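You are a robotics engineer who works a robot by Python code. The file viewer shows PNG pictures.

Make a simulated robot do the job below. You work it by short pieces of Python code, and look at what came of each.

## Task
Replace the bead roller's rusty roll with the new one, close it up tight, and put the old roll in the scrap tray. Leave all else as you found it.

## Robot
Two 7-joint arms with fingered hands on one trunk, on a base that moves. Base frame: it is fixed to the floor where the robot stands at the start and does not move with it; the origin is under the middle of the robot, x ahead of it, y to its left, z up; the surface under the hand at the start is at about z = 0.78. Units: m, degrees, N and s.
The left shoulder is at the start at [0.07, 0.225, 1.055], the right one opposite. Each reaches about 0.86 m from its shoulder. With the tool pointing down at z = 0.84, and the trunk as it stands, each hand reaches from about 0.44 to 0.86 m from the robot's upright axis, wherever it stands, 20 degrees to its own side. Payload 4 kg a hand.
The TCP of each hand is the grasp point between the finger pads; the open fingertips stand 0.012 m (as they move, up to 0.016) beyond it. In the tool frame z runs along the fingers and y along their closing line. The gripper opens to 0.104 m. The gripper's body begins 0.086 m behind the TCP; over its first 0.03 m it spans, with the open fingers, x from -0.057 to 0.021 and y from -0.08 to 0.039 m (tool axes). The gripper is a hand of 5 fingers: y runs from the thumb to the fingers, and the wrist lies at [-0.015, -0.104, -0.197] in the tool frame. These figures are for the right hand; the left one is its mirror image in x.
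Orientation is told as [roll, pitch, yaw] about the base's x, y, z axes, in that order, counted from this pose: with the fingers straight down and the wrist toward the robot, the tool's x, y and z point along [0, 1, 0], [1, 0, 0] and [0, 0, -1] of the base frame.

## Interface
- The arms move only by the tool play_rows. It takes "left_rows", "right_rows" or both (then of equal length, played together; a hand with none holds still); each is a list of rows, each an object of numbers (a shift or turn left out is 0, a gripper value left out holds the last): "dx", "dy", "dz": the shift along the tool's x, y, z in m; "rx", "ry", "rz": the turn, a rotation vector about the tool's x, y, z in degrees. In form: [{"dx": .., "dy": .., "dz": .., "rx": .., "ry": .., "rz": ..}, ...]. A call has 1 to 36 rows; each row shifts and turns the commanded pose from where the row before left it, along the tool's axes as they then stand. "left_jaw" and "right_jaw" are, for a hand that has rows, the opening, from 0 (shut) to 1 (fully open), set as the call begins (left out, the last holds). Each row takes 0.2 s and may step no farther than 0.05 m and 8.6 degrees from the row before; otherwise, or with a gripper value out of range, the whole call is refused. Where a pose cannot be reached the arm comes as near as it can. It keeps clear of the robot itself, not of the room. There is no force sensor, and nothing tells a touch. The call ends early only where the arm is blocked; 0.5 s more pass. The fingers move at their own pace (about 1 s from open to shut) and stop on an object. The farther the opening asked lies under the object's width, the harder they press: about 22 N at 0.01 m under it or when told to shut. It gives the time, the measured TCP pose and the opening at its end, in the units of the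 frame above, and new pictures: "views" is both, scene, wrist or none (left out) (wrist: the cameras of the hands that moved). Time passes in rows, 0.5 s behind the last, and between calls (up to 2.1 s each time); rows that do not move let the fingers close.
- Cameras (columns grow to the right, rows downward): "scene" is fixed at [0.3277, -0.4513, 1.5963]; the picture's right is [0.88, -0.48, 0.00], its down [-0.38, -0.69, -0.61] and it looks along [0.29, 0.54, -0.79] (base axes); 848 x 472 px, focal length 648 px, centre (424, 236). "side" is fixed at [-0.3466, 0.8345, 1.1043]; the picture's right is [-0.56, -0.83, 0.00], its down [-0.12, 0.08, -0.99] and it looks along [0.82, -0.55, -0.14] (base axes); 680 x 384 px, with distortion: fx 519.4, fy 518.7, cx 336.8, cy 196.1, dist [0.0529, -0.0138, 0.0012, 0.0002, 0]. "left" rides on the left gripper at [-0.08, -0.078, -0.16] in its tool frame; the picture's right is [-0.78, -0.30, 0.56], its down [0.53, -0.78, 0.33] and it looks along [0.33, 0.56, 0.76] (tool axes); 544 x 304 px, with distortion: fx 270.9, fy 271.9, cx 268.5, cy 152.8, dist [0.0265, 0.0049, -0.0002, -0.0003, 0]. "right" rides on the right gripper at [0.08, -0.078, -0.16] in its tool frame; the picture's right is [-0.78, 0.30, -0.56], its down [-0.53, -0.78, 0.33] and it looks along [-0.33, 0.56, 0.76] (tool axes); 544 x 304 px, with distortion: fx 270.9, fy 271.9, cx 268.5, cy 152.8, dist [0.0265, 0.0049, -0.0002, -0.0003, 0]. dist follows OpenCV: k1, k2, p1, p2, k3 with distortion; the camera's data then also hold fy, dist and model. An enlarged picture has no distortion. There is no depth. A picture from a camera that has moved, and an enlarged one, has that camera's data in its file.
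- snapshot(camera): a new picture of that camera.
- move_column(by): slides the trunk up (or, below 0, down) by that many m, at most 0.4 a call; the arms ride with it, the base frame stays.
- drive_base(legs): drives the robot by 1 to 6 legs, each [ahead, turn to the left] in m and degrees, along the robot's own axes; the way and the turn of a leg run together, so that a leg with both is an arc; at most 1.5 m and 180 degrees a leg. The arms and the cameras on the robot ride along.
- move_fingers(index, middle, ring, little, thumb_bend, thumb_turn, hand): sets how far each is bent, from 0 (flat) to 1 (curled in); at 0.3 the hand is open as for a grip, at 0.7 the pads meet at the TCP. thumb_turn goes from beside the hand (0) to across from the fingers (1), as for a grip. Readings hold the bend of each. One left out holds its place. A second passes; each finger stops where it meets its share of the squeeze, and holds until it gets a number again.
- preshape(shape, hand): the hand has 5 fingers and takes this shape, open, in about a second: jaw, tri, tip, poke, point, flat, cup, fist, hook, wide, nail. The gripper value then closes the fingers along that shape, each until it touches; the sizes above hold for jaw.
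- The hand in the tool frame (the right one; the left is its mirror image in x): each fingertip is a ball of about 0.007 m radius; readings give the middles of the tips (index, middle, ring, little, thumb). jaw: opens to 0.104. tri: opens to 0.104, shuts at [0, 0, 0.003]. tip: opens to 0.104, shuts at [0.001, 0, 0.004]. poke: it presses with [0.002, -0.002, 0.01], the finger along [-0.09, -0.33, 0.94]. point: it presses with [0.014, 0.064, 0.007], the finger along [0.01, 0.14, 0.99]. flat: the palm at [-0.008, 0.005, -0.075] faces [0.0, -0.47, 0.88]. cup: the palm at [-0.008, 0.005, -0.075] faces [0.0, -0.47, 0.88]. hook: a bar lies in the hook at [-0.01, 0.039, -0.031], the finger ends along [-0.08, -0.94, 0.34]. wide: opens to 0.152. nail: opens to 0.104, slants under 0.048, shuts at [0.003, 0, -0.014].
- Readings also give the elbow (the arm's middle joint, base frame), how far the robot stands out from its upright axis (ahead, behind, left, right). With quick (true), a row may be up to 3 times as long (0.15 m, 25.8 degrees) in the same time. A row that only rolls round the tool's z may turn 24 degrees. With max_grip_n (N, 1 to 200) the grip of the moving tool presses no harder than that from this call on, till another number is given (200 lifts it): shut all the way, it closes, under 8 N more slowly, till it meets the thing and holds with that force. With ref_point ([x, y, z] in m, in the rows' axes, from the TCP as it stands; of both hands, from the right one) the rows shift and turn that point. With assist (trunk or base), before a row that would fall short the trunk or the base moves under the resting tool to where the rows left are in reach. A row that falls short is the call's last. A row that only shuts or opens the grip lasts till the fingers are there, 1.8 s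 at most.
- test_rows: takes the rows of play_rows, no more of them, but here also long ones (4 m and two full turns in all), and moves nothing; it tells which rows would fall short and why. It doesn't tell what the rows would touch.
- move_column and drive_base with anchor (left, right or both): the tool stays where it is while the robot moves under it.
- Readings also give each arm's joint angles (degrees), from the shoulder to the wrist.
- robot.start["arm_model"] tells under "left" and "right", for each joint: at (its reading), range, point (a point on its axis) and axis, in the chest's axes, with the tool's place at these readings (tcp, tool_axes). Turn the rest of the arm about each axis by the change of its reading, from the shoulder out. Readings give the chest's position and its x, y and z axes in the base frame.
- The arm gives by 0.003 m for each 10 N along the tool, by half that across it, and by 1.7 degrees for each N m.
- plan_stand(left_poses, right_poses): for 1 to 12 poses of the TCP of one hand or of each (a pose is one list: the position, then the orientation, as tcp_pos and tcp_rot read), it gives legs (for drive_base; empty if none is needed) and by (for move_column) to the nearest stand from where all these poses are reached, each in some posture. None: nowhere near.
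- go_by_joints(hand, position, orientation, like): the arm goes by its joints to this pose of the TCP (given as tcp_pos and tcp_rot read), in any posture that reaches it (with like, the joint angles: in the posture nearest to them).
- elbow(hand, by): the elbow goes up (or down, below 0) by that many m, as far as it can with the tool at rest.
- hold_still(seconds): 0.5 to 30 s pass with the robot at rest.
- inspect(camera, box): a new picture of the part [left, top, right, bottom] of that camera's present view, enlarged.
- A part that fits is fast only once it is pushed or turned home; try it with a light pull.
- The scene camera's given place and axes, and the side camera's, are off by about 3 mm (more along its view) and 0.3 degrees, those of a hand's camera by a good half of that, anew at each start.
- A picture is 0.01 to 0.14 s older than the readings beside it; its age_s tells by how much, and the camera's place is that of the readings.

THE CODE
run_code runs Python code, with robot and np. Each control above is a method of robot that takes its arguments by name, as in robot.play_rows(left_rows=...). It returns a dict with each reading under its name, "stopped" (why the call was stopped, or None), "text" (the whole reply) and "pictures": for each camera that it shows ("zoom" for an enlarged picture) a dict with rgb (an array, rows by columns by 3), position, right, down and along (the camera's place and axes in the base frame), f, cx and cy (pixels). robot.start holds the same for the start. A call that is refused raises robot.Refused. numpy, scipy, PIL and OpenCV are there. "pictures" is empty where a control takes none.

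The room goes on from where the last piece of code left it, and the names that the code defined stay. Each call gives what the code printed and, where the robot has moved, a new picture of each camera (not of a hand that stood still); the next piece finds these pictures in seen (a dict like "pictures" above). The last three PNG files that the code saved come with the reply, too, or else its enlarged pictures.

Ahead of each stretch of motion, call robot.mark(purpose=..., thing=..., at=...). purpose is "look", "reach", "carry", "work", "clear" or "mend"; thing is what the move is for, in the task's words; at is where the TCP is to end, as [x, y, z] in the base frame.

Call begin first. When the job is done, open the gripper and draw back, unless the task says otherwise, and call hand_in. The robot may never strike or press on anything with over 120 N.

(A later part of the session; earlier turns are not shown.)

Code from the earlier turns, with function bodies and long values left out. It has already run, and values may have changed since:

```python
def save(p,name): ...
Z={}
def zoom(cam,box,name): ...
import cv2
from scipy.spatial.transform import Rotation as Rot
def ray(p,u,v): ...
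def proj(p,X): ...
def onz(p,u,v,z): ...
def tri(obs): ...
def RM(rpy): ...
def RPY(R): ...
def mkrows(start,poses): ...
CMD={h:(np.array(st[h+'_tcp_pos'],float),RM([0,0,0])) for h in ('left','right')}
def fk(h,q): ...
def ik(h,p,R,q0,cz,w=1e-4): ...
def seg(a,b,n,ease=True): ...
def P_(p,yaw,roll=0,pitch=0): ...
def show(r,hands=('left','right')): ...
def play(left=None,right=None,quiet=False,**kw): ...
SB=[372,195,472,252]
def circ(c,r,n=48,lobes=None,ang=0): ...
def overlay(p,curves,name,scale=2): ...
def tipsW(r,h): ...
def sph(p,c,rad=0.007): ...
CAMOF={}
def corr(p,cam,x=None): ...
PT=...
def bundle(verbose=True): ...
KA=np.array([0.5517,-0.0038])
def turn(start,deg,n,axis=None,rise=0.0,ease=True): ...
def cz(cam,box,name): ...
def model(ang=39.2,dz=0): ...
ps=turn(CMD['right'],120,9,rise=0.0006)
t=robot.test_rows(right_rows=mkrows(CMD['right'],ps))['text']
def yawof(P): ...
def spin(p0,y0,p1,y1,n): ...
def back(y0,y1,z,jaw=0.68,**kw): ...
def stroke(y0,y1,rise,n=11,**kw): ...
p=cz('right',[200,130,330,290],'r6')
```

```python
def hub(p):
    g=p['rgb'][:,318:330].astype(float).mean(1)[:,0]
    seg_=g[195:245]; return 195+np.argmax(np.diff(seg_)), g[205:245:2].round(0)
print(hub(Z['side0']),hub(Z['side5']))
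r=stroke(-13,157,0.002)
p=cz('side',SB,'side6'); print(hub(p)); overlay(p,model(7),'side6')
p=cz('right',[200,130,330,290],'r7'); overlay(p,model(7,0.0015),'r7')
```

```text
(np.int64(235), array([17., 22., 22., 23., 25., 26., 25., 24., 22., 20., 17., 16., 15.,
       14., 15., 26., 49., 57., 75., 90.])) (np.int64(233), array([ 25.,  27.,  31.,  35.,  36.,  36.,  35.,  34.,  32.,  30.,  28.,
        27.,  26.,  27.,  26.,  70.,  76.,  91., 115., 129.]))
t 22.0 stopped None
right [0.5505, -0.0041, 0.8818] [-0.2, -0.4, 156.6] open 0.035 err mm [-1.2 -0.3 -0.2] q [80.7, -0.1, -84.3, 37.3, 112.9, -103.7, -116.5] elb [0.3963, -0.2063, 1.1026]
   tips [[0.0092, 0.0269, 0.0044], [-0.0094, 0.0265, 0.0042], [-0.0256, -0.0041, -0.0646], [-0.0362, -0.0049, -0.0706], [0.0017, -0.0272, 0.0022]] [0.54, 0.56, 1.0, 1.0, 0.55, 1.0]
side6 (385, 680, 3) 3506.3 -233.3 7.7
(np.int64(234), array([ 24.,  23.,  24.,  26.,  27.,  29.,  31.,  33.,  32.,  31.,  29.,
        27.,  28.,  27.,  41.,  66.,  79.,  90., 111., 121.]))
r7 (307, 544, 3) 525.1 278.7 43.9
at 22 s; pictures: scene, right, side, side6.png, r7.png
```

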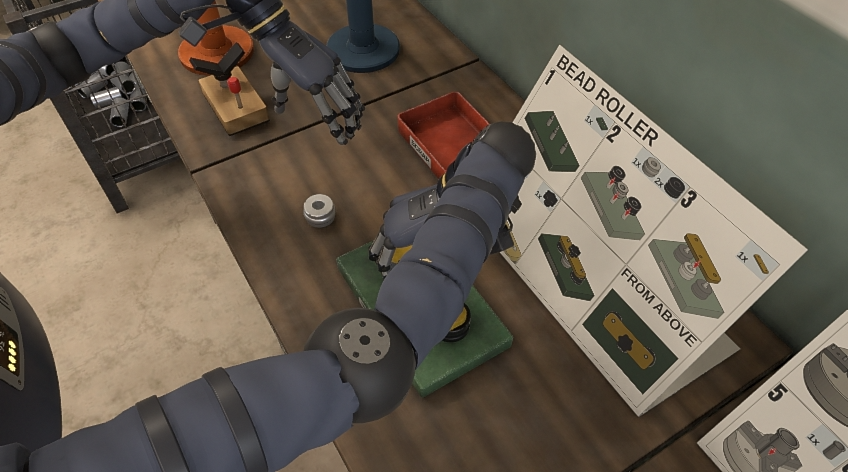

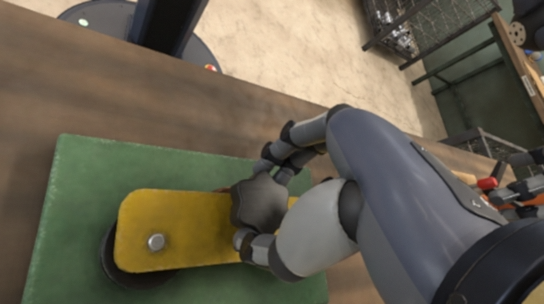

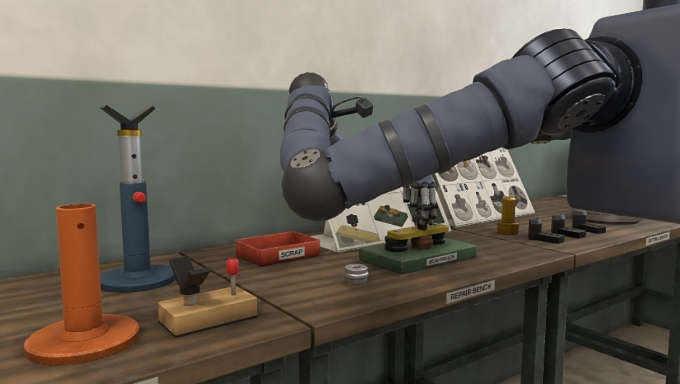

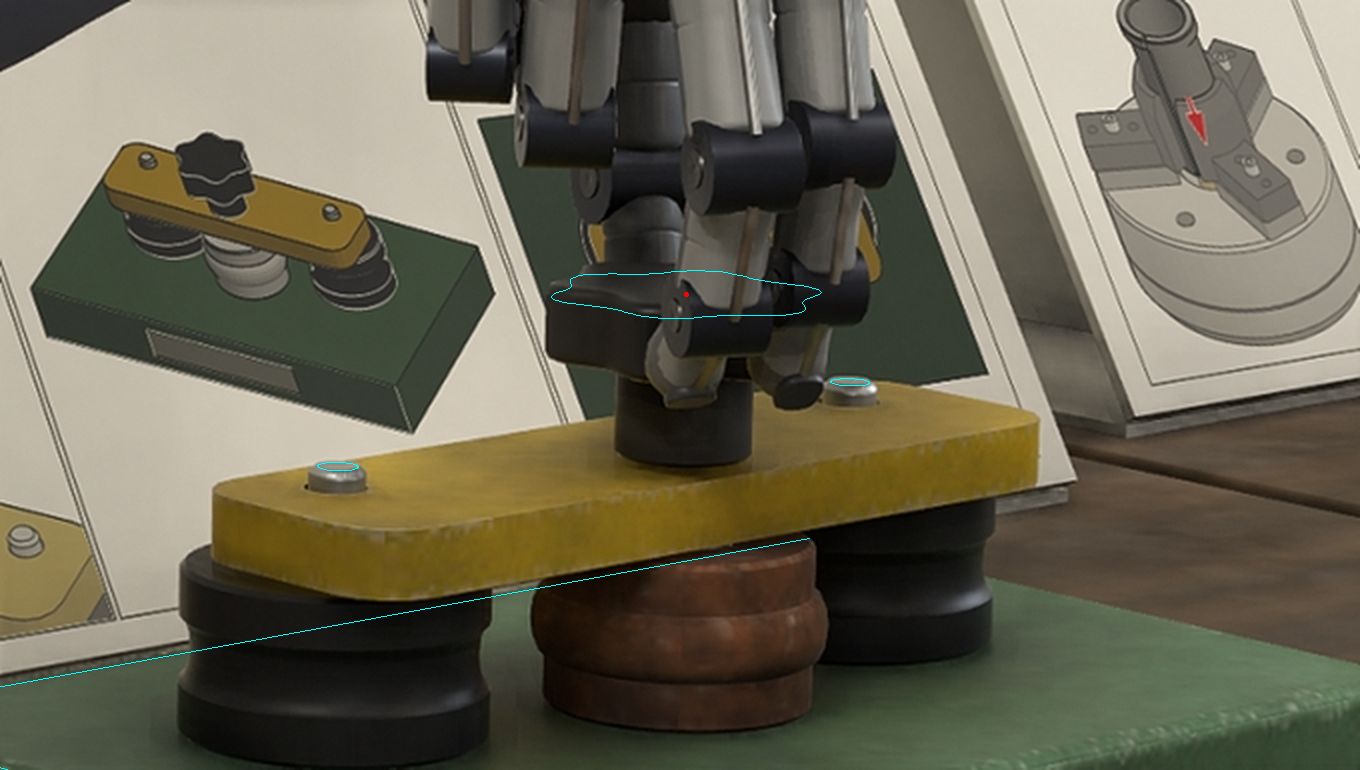

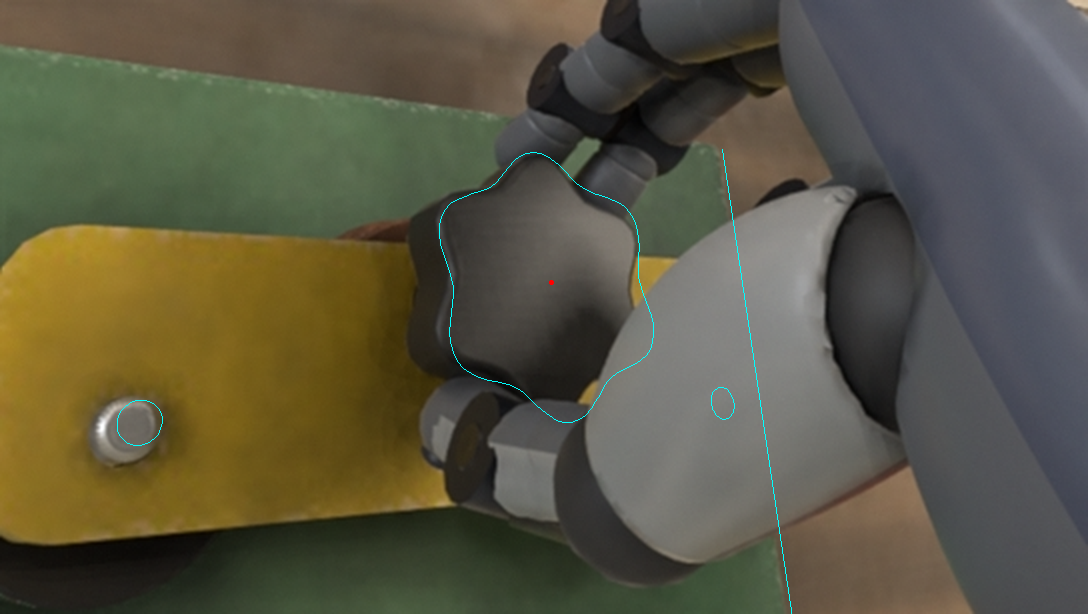

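```python
def hub(p):
    g=cv2.GaussianBlur(p['rgb'].astype(np.float32),(0,0),0.8)[:,314:336].mean(1)
    y=(g[:,0]-g[:,2])/(g[:,0]+10)
    for v in range(203,245):
        if y[v]>0.33 and y[v+1]>0.33: return v-(y[v]-0.33)/(y[v]-y[v-1])
H0=hub(Z['side0'])
def gap(p): return (H0-hub(p))/2.75
print([round(gap(Z[k]),2) for k in ('side0','side3','side5','side6')])
def stroke(y0,y1,rise,n=11,**kw):
    p=CMD['right'][0]; ps=spin(p,y0,p,y1,n)
    ps=[(q+[0,0,rise*(0.4*(i+1)/n+0.6*((i+1)/n)**4)],Q) for i,(q,Q) in enumerate(ps)]
    return play(right=[CMD['right']]+ps,right_jaw=0.0,**kw)
tot=328; g=gap(Z['side6'])
for i in range(2):
    back(157,-23,0.8785+g/1000,quiet=True)
    r=stroke(-23,157,0.003); tot+=180
    p=cz('side',SB,'side7'); g2=gap(p); print('turned',tot,'gap',round(g2,2))
    d=g2-g; g=g2
    if d>1.3 or d<0.4: break
overlay(p,model(7),'side7')
```

```text
[np.float32(0.0), np.float32(5.57), np.float32(0.44), np.float32(11.33)]
t 30.0 stopped None
right [0.5512, -0.0044, 0.8933] [-0.1, -0.1, 156.8] open 0.039 err mm [-0.5 -0.6  0.5] q [81.8, 0.3, -85.6, 38.0, 114.4, -103.7, -116.1] elb [0.3973, -0.2045, 1.1095]
   tips [[0.0087, 0.0262, 0.004], [-0.0088, 0.027, 0.004], [-0.0251, -0.0064, -0.0586], [-0.037, -0.0071, -0.0646], [0.0007, -0.028, 0.0036]] [0.54, 0.55, 0.97, 0.99, 0.55, 1.0]
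side7 (385, 680, 3) 3506.3 -233.3 7.7
turned 508 gap 11.08
at 30 s; pictures: scene, right, side, side7.png
```

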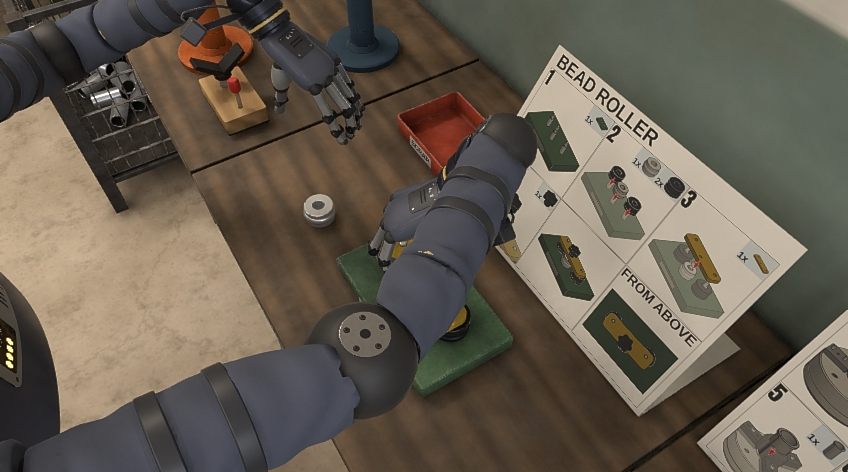

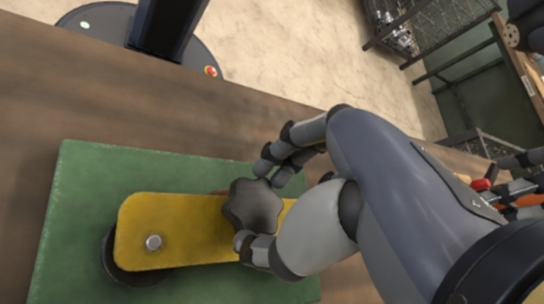

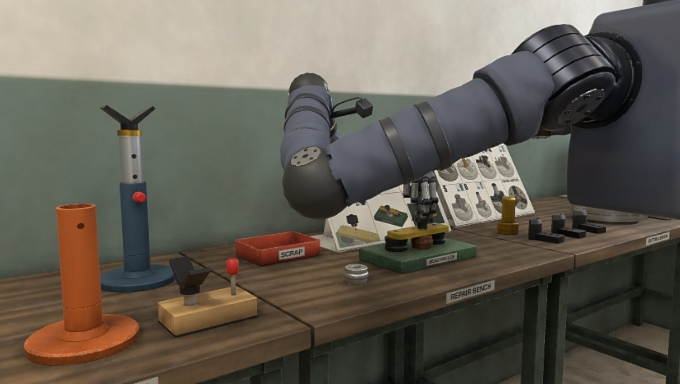

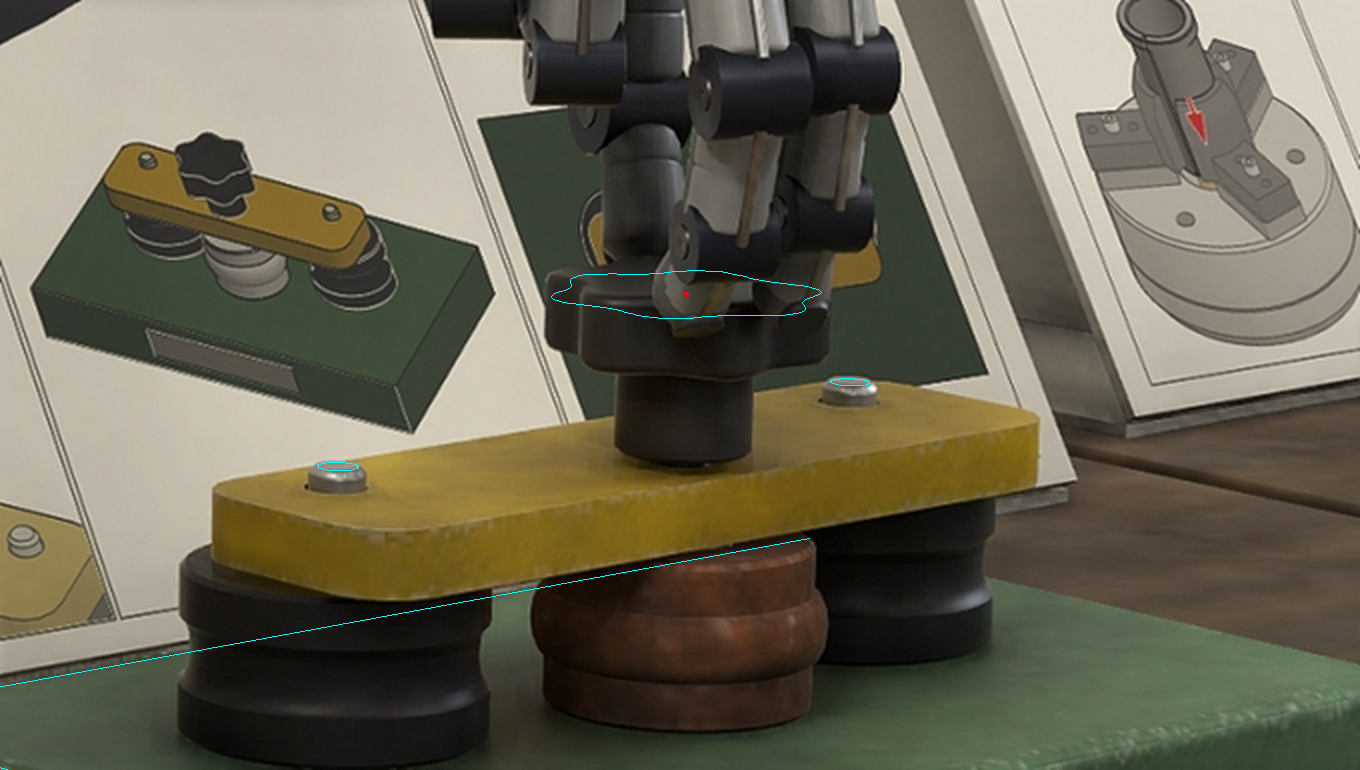

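```python
def hub(p,v0=212,v1=240):
    im=cv2.GaussianBlur(p['rgb'].astype(np.float32),(0,0),0.7); out=[]
    for c0,c1 in ((313,321),(360,370)):
        g=im[:,c0:c1].mean(1); y=g[:,0]+g[:,1]; d=np.gradient(y)/(y+20)
        v=v0+np.argmax(d[v0:v1]); w=d[v-1:v+2]
        out.append(v+0.5*(w[0]-w[2])/(w[0]-2*w[1]+w[2]))
    return np.array(out)
raw={k:Z[k] for k in Z}
H0=hub(Z['side0'])
def gap(p): return ((H0-hub(p))/2.75).round(2)
print(H0,[gap(Z[k]) for k in ('side0','side3','side4','side5','side6','side7')])
p=cz('right',[200,130,330,290],'r7'); overlay(p,model(7,0.002),'r7')
```

```text
[233.4895 236.0073] [array([0., 0.]), array([0.13, 0.11]), array([0.49, 0.85]), array([0.45, 0.76]), array([1.31, 1.41]), array([1.98, 2.12])]
r7 (307, 544, 3) 525.1 278.7 43.9
at 30 s; pictures: r7.png
```

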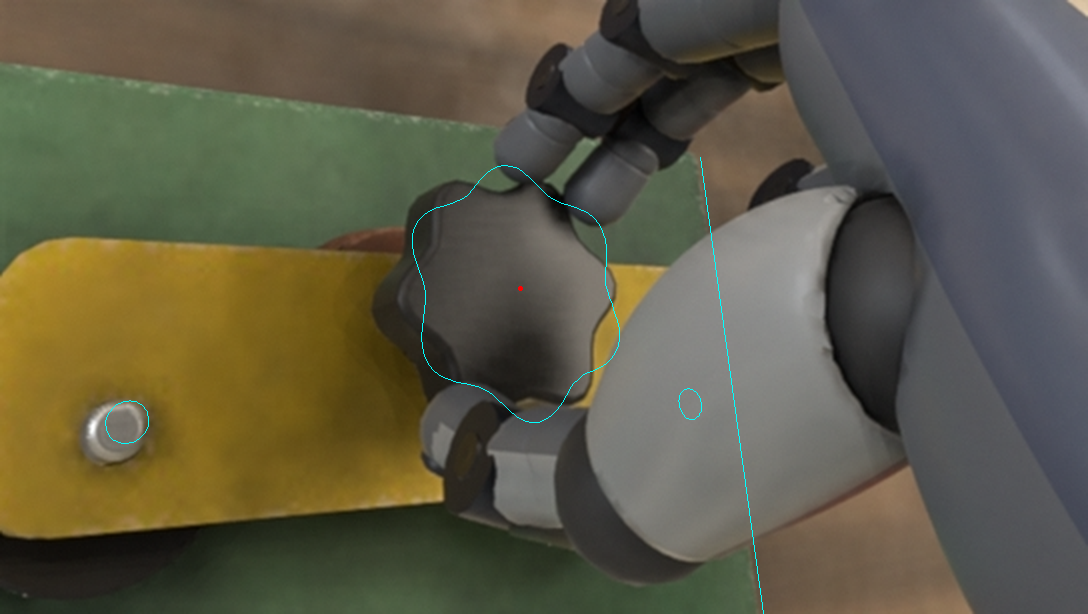

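```python
from scipy.ndimage import map_coordinates
def knob_angle(p,ctr):
    im=cv2.GaussianBlur(p['rgb'].astype(np.float32),(0,0),1.0); best=[]
    y=im[...,0]+im[...,1]
    for a in np.arange(0,60,1.0):
        s=0
        for dz in (0,-0.013):
            i=proj(p,circ(ctr+[0,0,dz],0.0235,180,0.0045,a));o=proj(p,circ(ctr+[0,0,dz],0.0262,180,0.0045,a))
            yi=map_coordinates(y,i.T[::-1],order=1);yo=map_coordinates(y,o.T[::-1],order=1)
            s+=np.clip((yo-yi)/(yo+yi+20),0,0.3).sum()
        best.append(s)
    return int(np.argmax(best))
print(knob_angle(p,PT['knob']+[0,0,0.002]),knob_angle(corr(Z['r6'],'right'),PT['knob']+[0,0,0.0007]),knob_angle(corr(Z['r3'],'right'),PT['knob']))
ps=spin(CMD['right'][0],157,np.r_[KA,0.8805],-50,12)
t=robot.test_rows(right_rows=mkrows(CMD['right'],ps))['text'];print(t)
if 'every row' in t:
    r=play(right=[CMD['right']]+ps,right_jaw=0.68)
    p=cz('right',[200,130,330,290],'r8'); a=knob_angle(p,PT['knob']+[0,0,0.002]); print(a); overlay(p,model(a,0.002),'r8')
    if abs(a-40)<8:
        r=stroke(-50,157,0.003,n=12); tot=481+207
        p=cz('side',SB,'side8'); print(gap(p))
```

```text
41 14 40
every row is in reach
right fingertips at the last pose, as now bent (base frame): [[0.576, -0.019, 0.877], [0.562, -0.03, 0.877], [0.529, -0.015, 0.94], [0.519, -0.022, 0.946], [0.534, 0.018, 0.878]]
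t 34.1 stopped None
right [0.5509, -0.0019, 0.8812] [0.0, 0.2, -50.0] open 0.072 err mm [-0.8  1.9  0.7] q [80.6, 4.9, -92.0, 83.7, 51.5, -108.9, 125.2] elb [0.3945, -0.2347, 1.1011]
   tips [[0.0094, 0.0432, 0.0039], [-0.0095, 0.0417, 0.0034], [-0.0244, -0.007, -0.0554], [-0.0359, -0.0081, -0.0614], [0.0, -0.0427, 0.0029]] [0.42, 0.43, 0.95, 0.96, 0.42, 0.99]
r8 (307, 544, 3) 525.1 278.7 43.9
40
t 38.9 stopped None
right [0.5516, -0.005, 0.8825] [-0.2, -0.2, 156.9] open 0.035 err mm [-0.1 -1.2 -1. ] q [81.7, -0.1, -87.8, 37.2, 116.1, -102.6, -117.3] elb [0.3955, -0.2035, 1.1099]
   tips [[0.0085, 0.0254, 0.0037], [-0.0092, 0.0258, 0.0042], [-0.0257, -0.0036, -0.0656], [-0.0367, -0.0056, -0.0687], [0.0019, -0.0265, 0.0044]] [0.55, 0.56, 1.0, 1.0, 0.55, 1.0]
side8 (385, 680, 3) 3506.3 -233.3 7.7
[2.81 3.06]
at 39 s; pictures: scene, right, side, r8.png, side8.png
```

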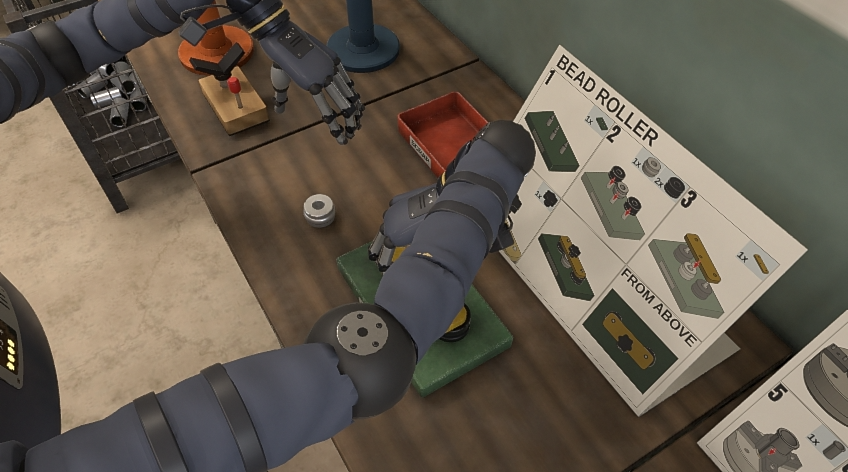

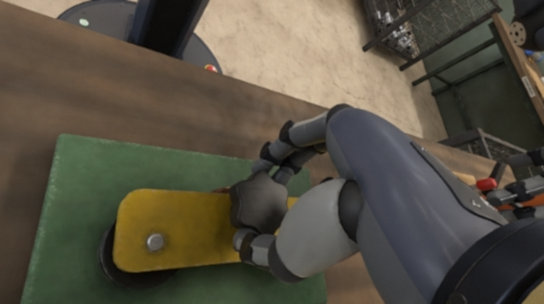

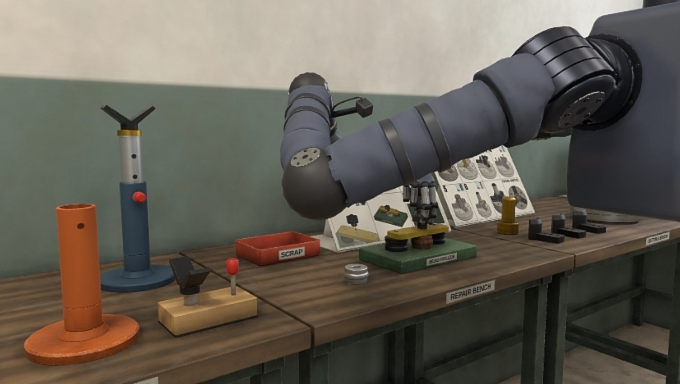

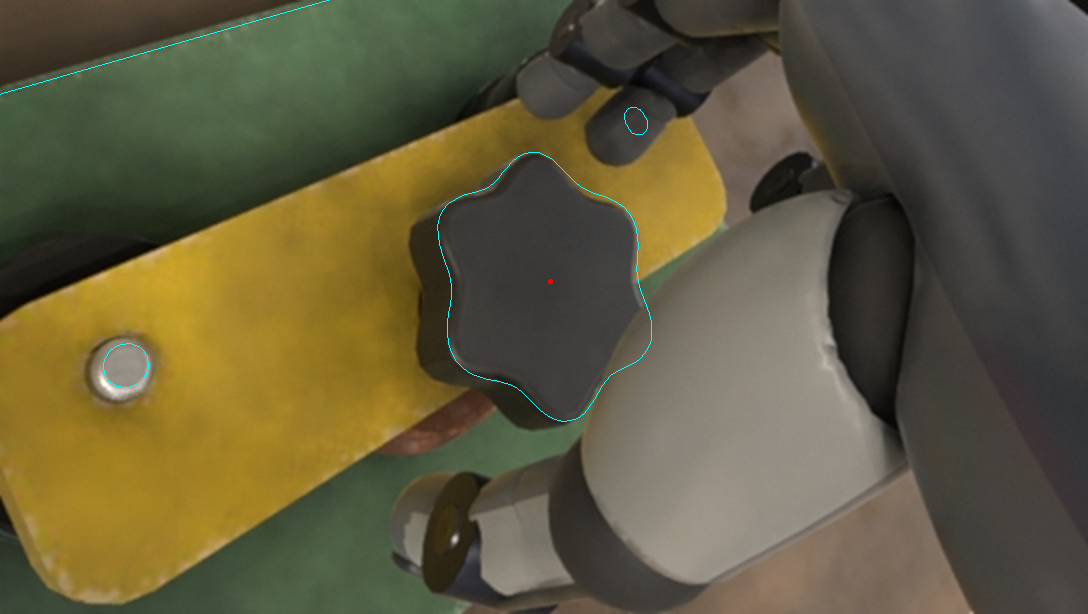

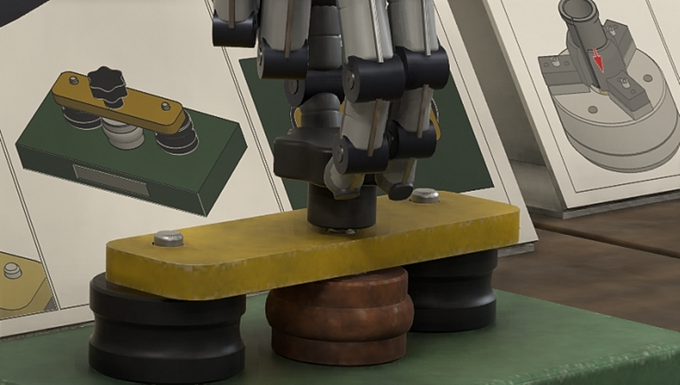

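```python
def hub(p,exp=0):
    im=cv2.GaussianBlur(p['rgb'].astype(np.float32),(0,0),0.7); out=[]
    for (c0,c1),h in zip(((313,321),(360,370)),(233.5,236.0)):
        v0=int(h-2.75*(exp+5)); v1=int(h-2.75*exp+5)
        g=im[:,c0:c1].mean(1); y=g[:,0]+g[:,1]; d=np.gradient(y)/(y+20)
        v=v0+np.argmax(d[v0:v1]); w=d[v-1:v+2]
        out.append(v+0.5*(w[0]-w[2])/(w[0]-2*w[1]+w[2]))
    return np.array(out)
def gap(p,exp=0): return ((H0-hub(p,exp))/2.75).round(2)
def cycle():
    global tot
    e=tot/360*1.5
    back(157,-23,0.8785+e/1000,quiet=True)
    p=cz('right',[200,130,330,290],'r8'); a=knob_angle(p,PT['knob']+[0,0,e/1000]); print('angle',a)
    if abs((a-7+30)%60-30)>9: return False
    r=stroke(-23,157,0.004,quiet=True); tot+=180; e=tot/360*1.5
    p=cz('side',SB,'side8'); g=gap(p,e); print('turned',tot,'expected',round(e,2),'gap',g,r['right_tcp_pos'],r['right_opening'])
    return np.all(abs(g-e)<0.5)
for i in range(3):
    if not cycle(): break
```

```text
r8 (307, 544, 3) 525.1 278.7 43.9
angle 2
side8 (385, 680, 3) 3506.3 -233.3 7.7
turned 868 expected 3.62 gap [3.65 3.82] [0.5518, -0.004, 0.8834] 0.0357
r8 (307, 544, 3) 525.1 278.7 43.9
angle 3
side8 (385, 680, 3) 3506.3 -233.3 7.7
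turned 1048 expected 4.37 gap [4.42 4.61] [0.5506, -0.0022, 0.8835] 0.0342
r8 (307, 544, 3) 525.1 278.7 43.9
angle 2
side8 (385, 680, 3) 3506.3 -233.3 7.7
turned 1228 expected 5.12 gap [5.15 5.42] [0.5516, -0.0048, 0.8836] 0.0361
at 64 s; pictures: scene, side, r8.png, side8.png
```

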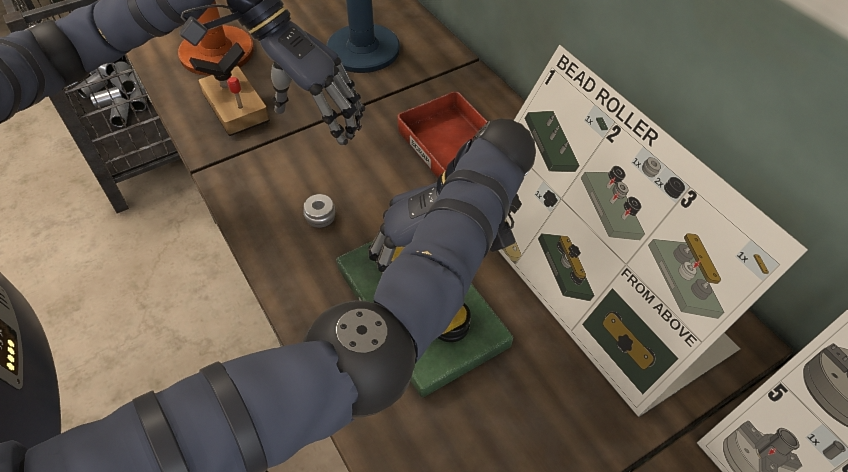

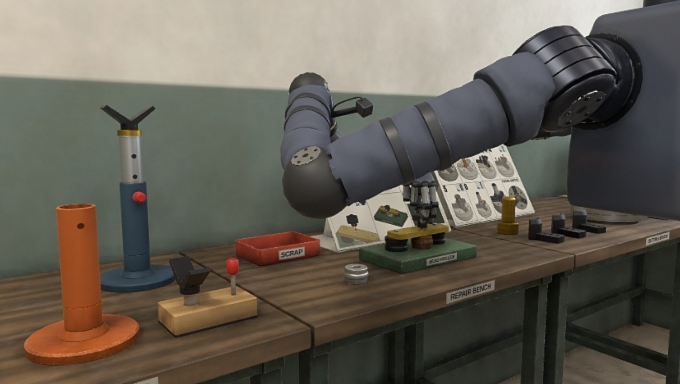

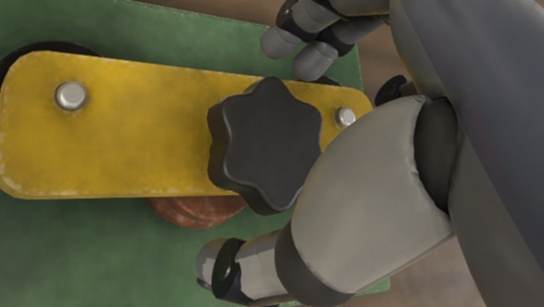

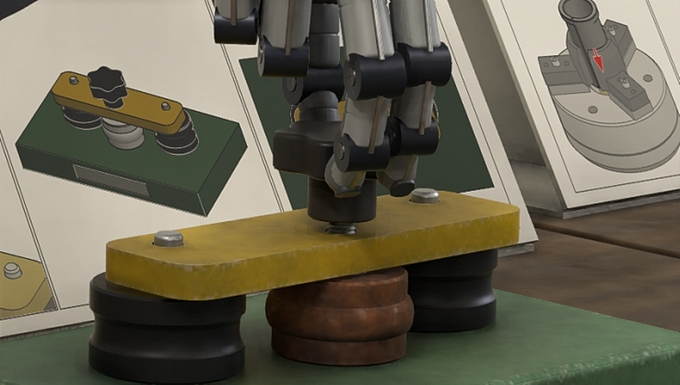

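```python
def cycle():
    global tot
    e=tot/360*1.5
    back(157,-23,0.8785+e/1000,quiet=True)
    p=cz('right',[200,130,330,290],'r8'); a=knob_angle(p,PT['knob']+[0,0,e/1000]); print('angle',a)
    if abs((a-5+30)%60-30)>9: return False
    r=stroke(-23,157,0.0035,quiet=True); tot+=180; e=tot/360*1.5
    p=cz('side',SB,'side8'); g=gap(p,e); print('turned',tot,'expected',round(e,2),'gap',g,r['right_tcp_pos'],CMD['right'][0][2].round(4),r['right_opening'])
    return np.all(abs(g-e-[0.05,0.3])<0.45)
for i in range(4):
    if not cycle(): break
```

```text
r8 (307, 544, 3) 525.1 278.7 43.9
angle 0
side8 (385, 680, 3) 3506.3 -233.3 7.7
turned 1408 expected 5.87 gap [5.97 6.14] [0.5508, -0.0036, 0.8842] 0.8871 0.0351
r8 (307, 544, 3) 525.1 278.7 43.9
angle 59
side8 (385, 680, 3) 3506.3 -233.3 7.7
turned 1588 expected 6.62 gap [9.38 9.98] [0.5519, -0.0042, 0.8865] 0.8879 0.0363
at 81 s; pictures: scene, right, side, r8.png, side8.png
```

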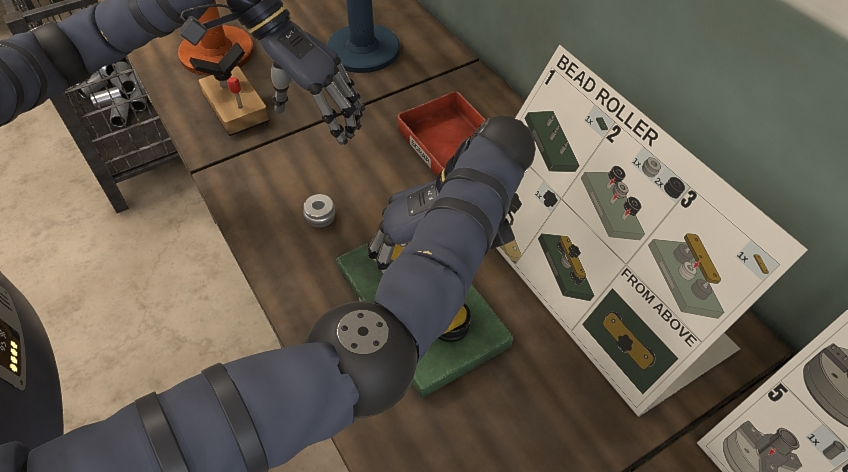

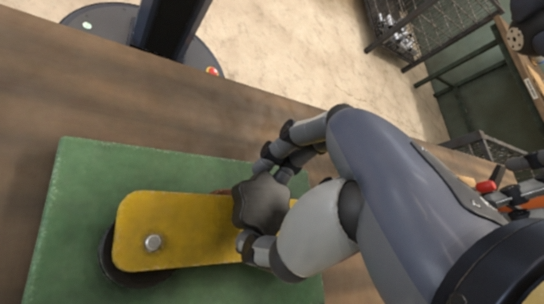

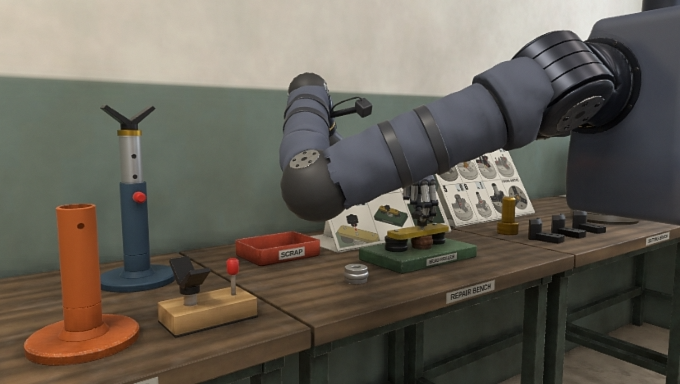

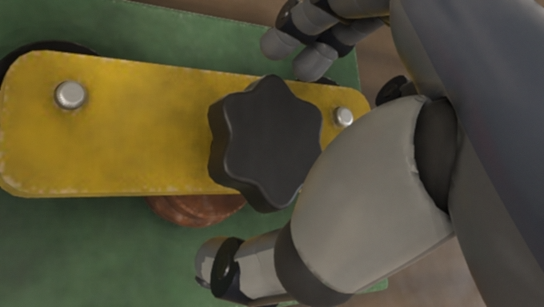

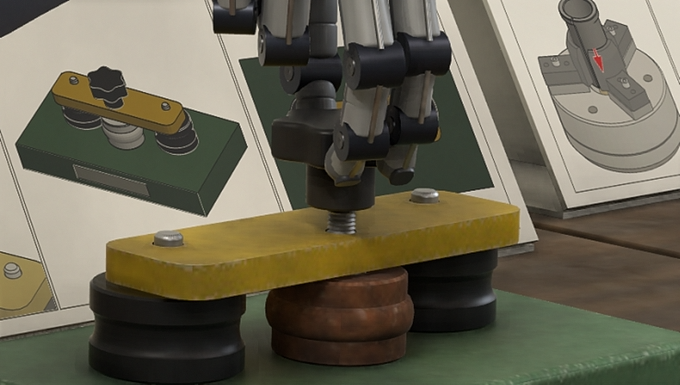

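```python
KP=np.array([0.53,-0.205])
robot.mark(purpose='carry',thing='star knob, to the bench beside the roller',at=[0.53,-0.205,0.803])
p0=CMD['right'][0]
r=play(right=seg(CMD['right'],P_(p0+[0,0,0.022],157),4))
p=cz('side',[392,190,452,224],'side9')
p=cz('right',[200,130,330,290],'r9')
```

```text
t 82.1 stopped None
right [0.5523, -0.0029, 0.9077] [0.1, 0.0, 157.2] open 0.0363 err mm [ 0.6  0.9 -2.2] q [85.3, 0.5, -89.4, 39.0, 119.6, -104.0, -115.2] elb [0.4016, -0.2102, 1.1247]
   tips [[0.0088, 0.026, 0.0038], [-0.0091, 0.0255, 0.0036], [-0.0247, -0.005, -0.0653], [-0.037, -0.0065, -0.07], [0.0007, -0.0275, 0.003]] [0.55, 0.56, 1.0, 1.0, 0.55, 1.0]
side9 (385, 680, 3) 5866.4 -620.0 69.3
r9 (307, 544, 3) 525.1 278.7 43.9
at 82 s; pictures: scene, right, side, side9.png, r9.png
```

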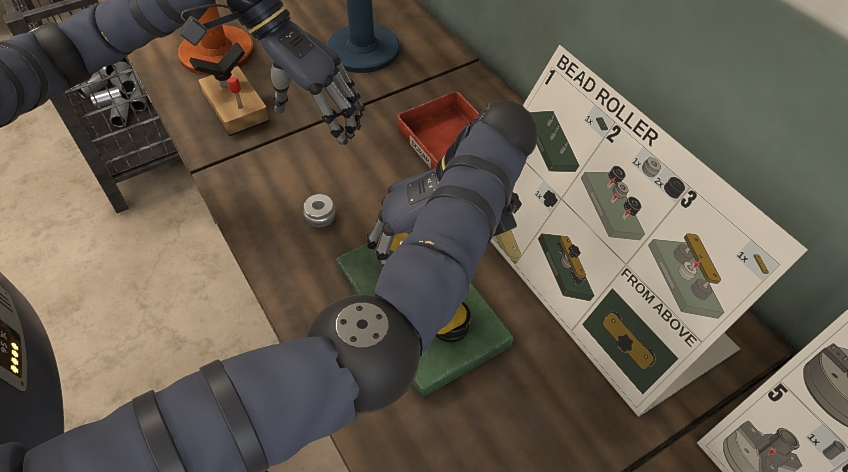

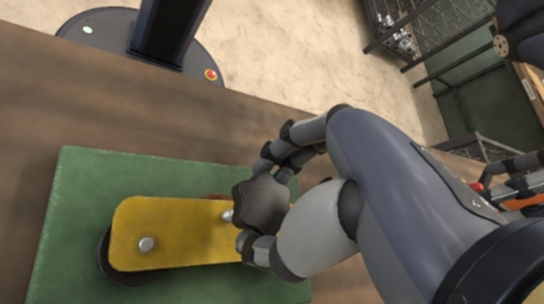

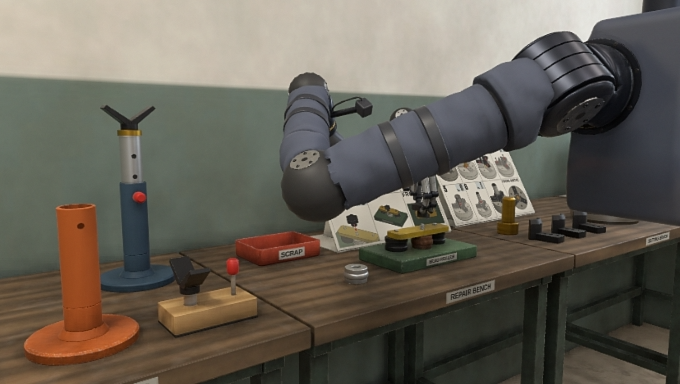

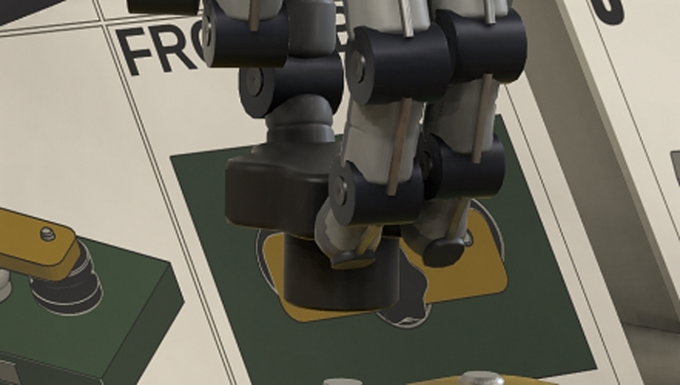

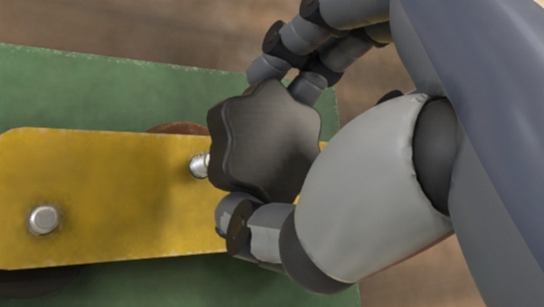

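```python
def bez(pts,y0,y1,n,yfrac=1.0,ease=0.5,ystart=0.0):
    pts=np.array(pts,float); tt=np.linspace(0,1,400); from math import comb
    k=len(pts)-1; C=sum(comb(k,j)*np.outer((1-tt)**(k-j)*tt**j,pts[j]) for j in range(k+1))
    s=np.r_[0,np.cumsum(np.linalg.norm(np.diff(C,axis=0),axis=1))]; s/=s[-1]; out=[]
    for i in range(1,n+1):
        u=i/n; e=(1-ease)*u+ease*(1-np.cos(np.pi*u))/2
        p=np.array([np.interp(e,s,C[:,j]) for j in range(3)])
        w=min(1,max(0,(u-ystart)/(yfrac-ystart))); w=0.75*w+0.25*(1-np.cos(np.pi*w))/2
        out.append(P_(p,y0+(y1-y0)*w))
    return out
p0=CMD['right'][0]
ps=bez([p0,[0.535,-0.17,0.925],[0.53,-0.21,0.90],[0.53,-0.205,0.812]],157,50,16,0.95)+seg(P_([0.53,-0.205,0.812],50),P_([0.53,-0.205,0.8028],50),3)
print(np.array([q for q,_ in ps]))
t=robot.test_rows(right_rows=mkrows(CMD['right'],ps))['text'];print(t)
if 'every row' in t:
    r=play(right=ps)
    p=cz('right',[200,130,330,290],'r10')
    p=cz('side',[440,205,510,245],'side10')
    p=cz('side',SB,'side11')
```

```text
[[ 0.5507 -0.0134  0.9107]
 [ 0.5495 -0.0256  0.9117]
 [ 0.548  -0.0401  0.9126]
 [ 0.5463 -0.0568  0.9135]
 [ 0.5444 -0.0753  0.914 ]
 [ 0.5424 -0.0952  0.9138]
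 [ 0.5402 -0.1161  0.9126]
 [ 0.538  -0.1373  0.9097]
 [ 0.5358 -0.158   0.9042]
 [ 0.5337 -0.1767  0.8948]
 [ 0.532  -0.1911  0.8811]
 [ 0.531  -0.1997  0.8647]
 [ 0.5304 -0.2038  0.8485]
 [ 0.5301 -0.2052  0.8339]
 [ 0.53   -0.2054  0.8217]
 [ 0.53   -0.205   0.812 ]
 [ 0.53   -0.205   0.8093]
 [ 0.53   -0.205   0.8055]
 [ 0.53   -0.205   0.8028]]
every row is in reach
right fingertips at the last pose, as now bent (base frame): [[0.54, -0.179, 0.798], [0.553, -0.192, 0.798], [0.546, -0.225, 0.867], [0.554, -0.233, 0.872], [0.512, -0.227, 0.799]]
t 86.2 stopped None
right [0.53, -0.2056, 0.8036] [0.0, -0.3, 50.2] open 0.036 err mm [ 0.  -0.6  0.8] q [77.8, 57.5, -100.8, 101.3, 83.0, -33.7, -6.4] elb [0.2603, -0.4933, 1.1045]
   tips [[0.0088, 0.026, 0.0038], [-0.0091, 0.0255, 0.0036], [-0.0247, -0.005, -0.0653], [-0.0364, -0.0056, -0.0708], [0.002, -0.0284, 0.0027]] [0.55, 0.56, 1.0, 1.0, 0.55, 1.0]
r10 (307, 544, 3) 525.1 278.7 43.9
side10 (385, 680, 3) 4990.6 -981.7 -84.3
side11 (385, 680, 3) 3506.3 -233.3 7.7
at 86 s; pictures: scene, right, side, r10.png, side10.png, side11.png
```

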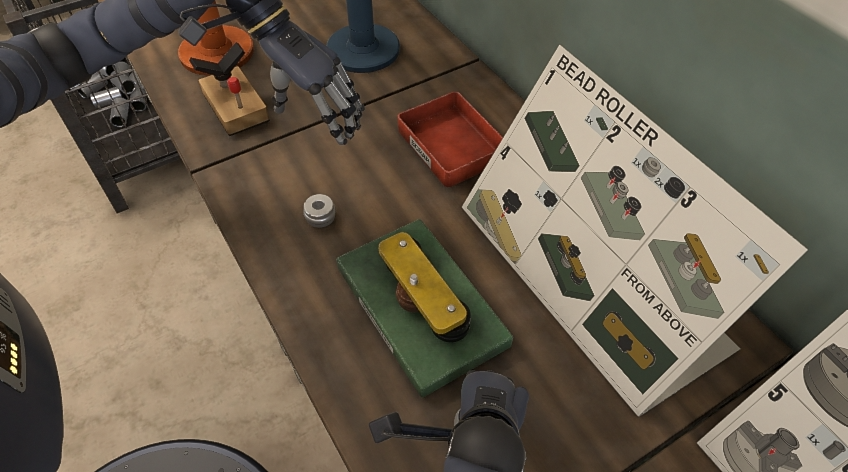

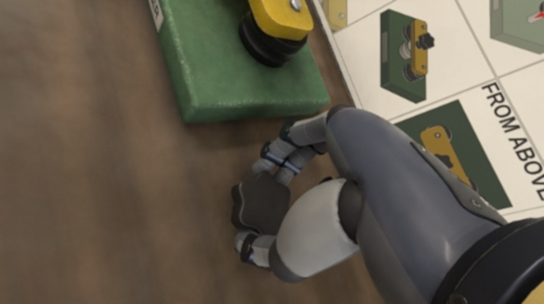

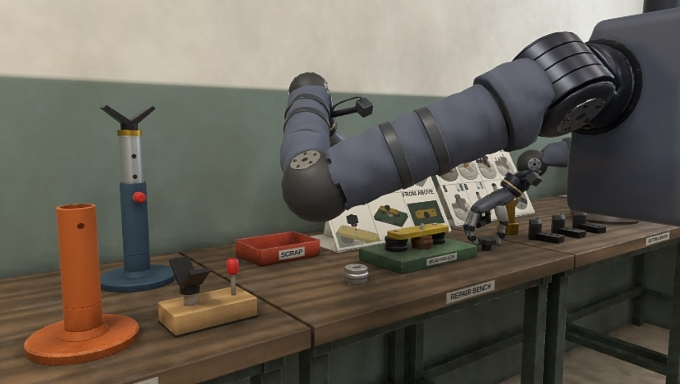

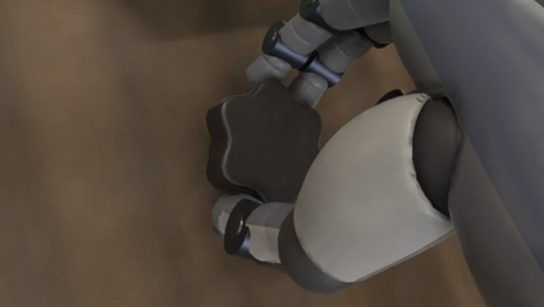

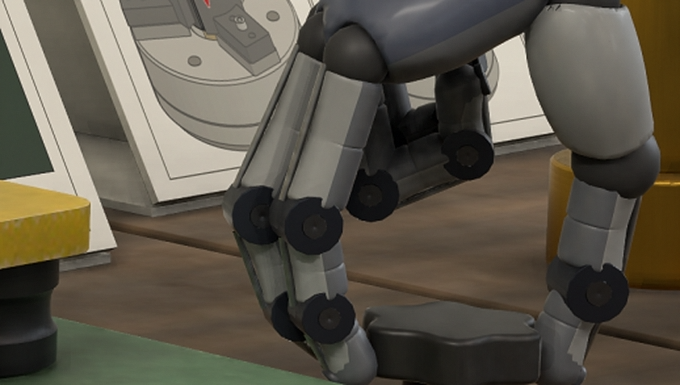

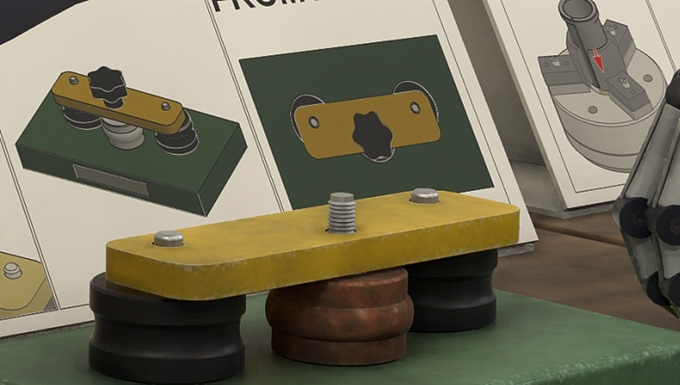

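```python
p=cz('side',[456,225,516,259],'side12'); overlay(p,[circ([0.53,-0.2056,0.78],0.012),circ([0.53,-0.2056,0.81],0.0245)],'side12')
p=cz('scene',[355,225,495,345],'s5')
def plate_outline(c,yaw,z,L=0.17,W=0.05,rad=0.012):
    pts=[]
    for sx,sy,a0 in ((1,1,0),(-1,1,90),(-1,-1,180),(1,-1,270)):
        for a in np.radians(np.linspace(a0,a0+90,7)):
            pts.append([sx*(W/2-rad)+rad*np.cos(a),sy*(L/2-rad)+rad*np.sin(a)])
    pts=np.array(pts+pts[:1]);a=np.radians(yaw);Q=np.array([[np.cos(a),-np.sin(a)],[np.sin(a),np.cos(a)]])
    return np.c_[pts@Q.T+c[:2],np.full(len(pts),z)]
zt=0.8535
s1=corr(Z['s1'],'scene')
print('back edge',[onz(s1,u,v,zt) for u,v in [(385,42),(430,100),(500,191),(590,309)]])
print('front edge',[onz(s1,u,v,zt) for u,v in [(273,96),(320,165),(400,278),(470,378)]])
print('ends',[onz(s1,u,v,zt) for u,v in [(290,55),(340,33),(520,392),(580,361)]])
PC=np.array([0.5622,-0.0032]);PY=2.8
overlay(p,[plate_outline(PC,PY,zt),circ(np.r_[KA,0.8665],0.004),circ(PT['pinL'],0.0035),circ(PT['pinR'],0.0035)],'s5')
overlay(corr(Z['r6'],'right'),[plate_outline(PC,PY,zt)],'o2')
```

```text
side12 (385, 680, 3) 5880.6 -1339.8 -324.7
s5 (472, 848, 3) 2550.4 420.1 43.3
back edge [array([0.5835, 0.0698, 0.8535]), array([0.5855, 0.0372, 0.8535]), array([ 0.5883, -0.0117,  0.8535]), array([ 0.5915, -0.071 ,  0.8535])]
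front edge [array([0.5343, 0.0672, 0.8535]), array([0.5356, 0.0303, 0.8535]), array([ 0.5385, -0.0274,  0.8535]), array([ 0.5406, -0.0752,  0.8535])]
ends [array([0.5486, 0.0817, 0.8535]), array([0.5703, 0.082 , 0.8535]), array([ 0.5531, -0.0883,  0.8535]), array([ 0.5776, -0.0876,  0.8535])]
at 86 s; pictures: side12.png, s5.png, o2.png
```

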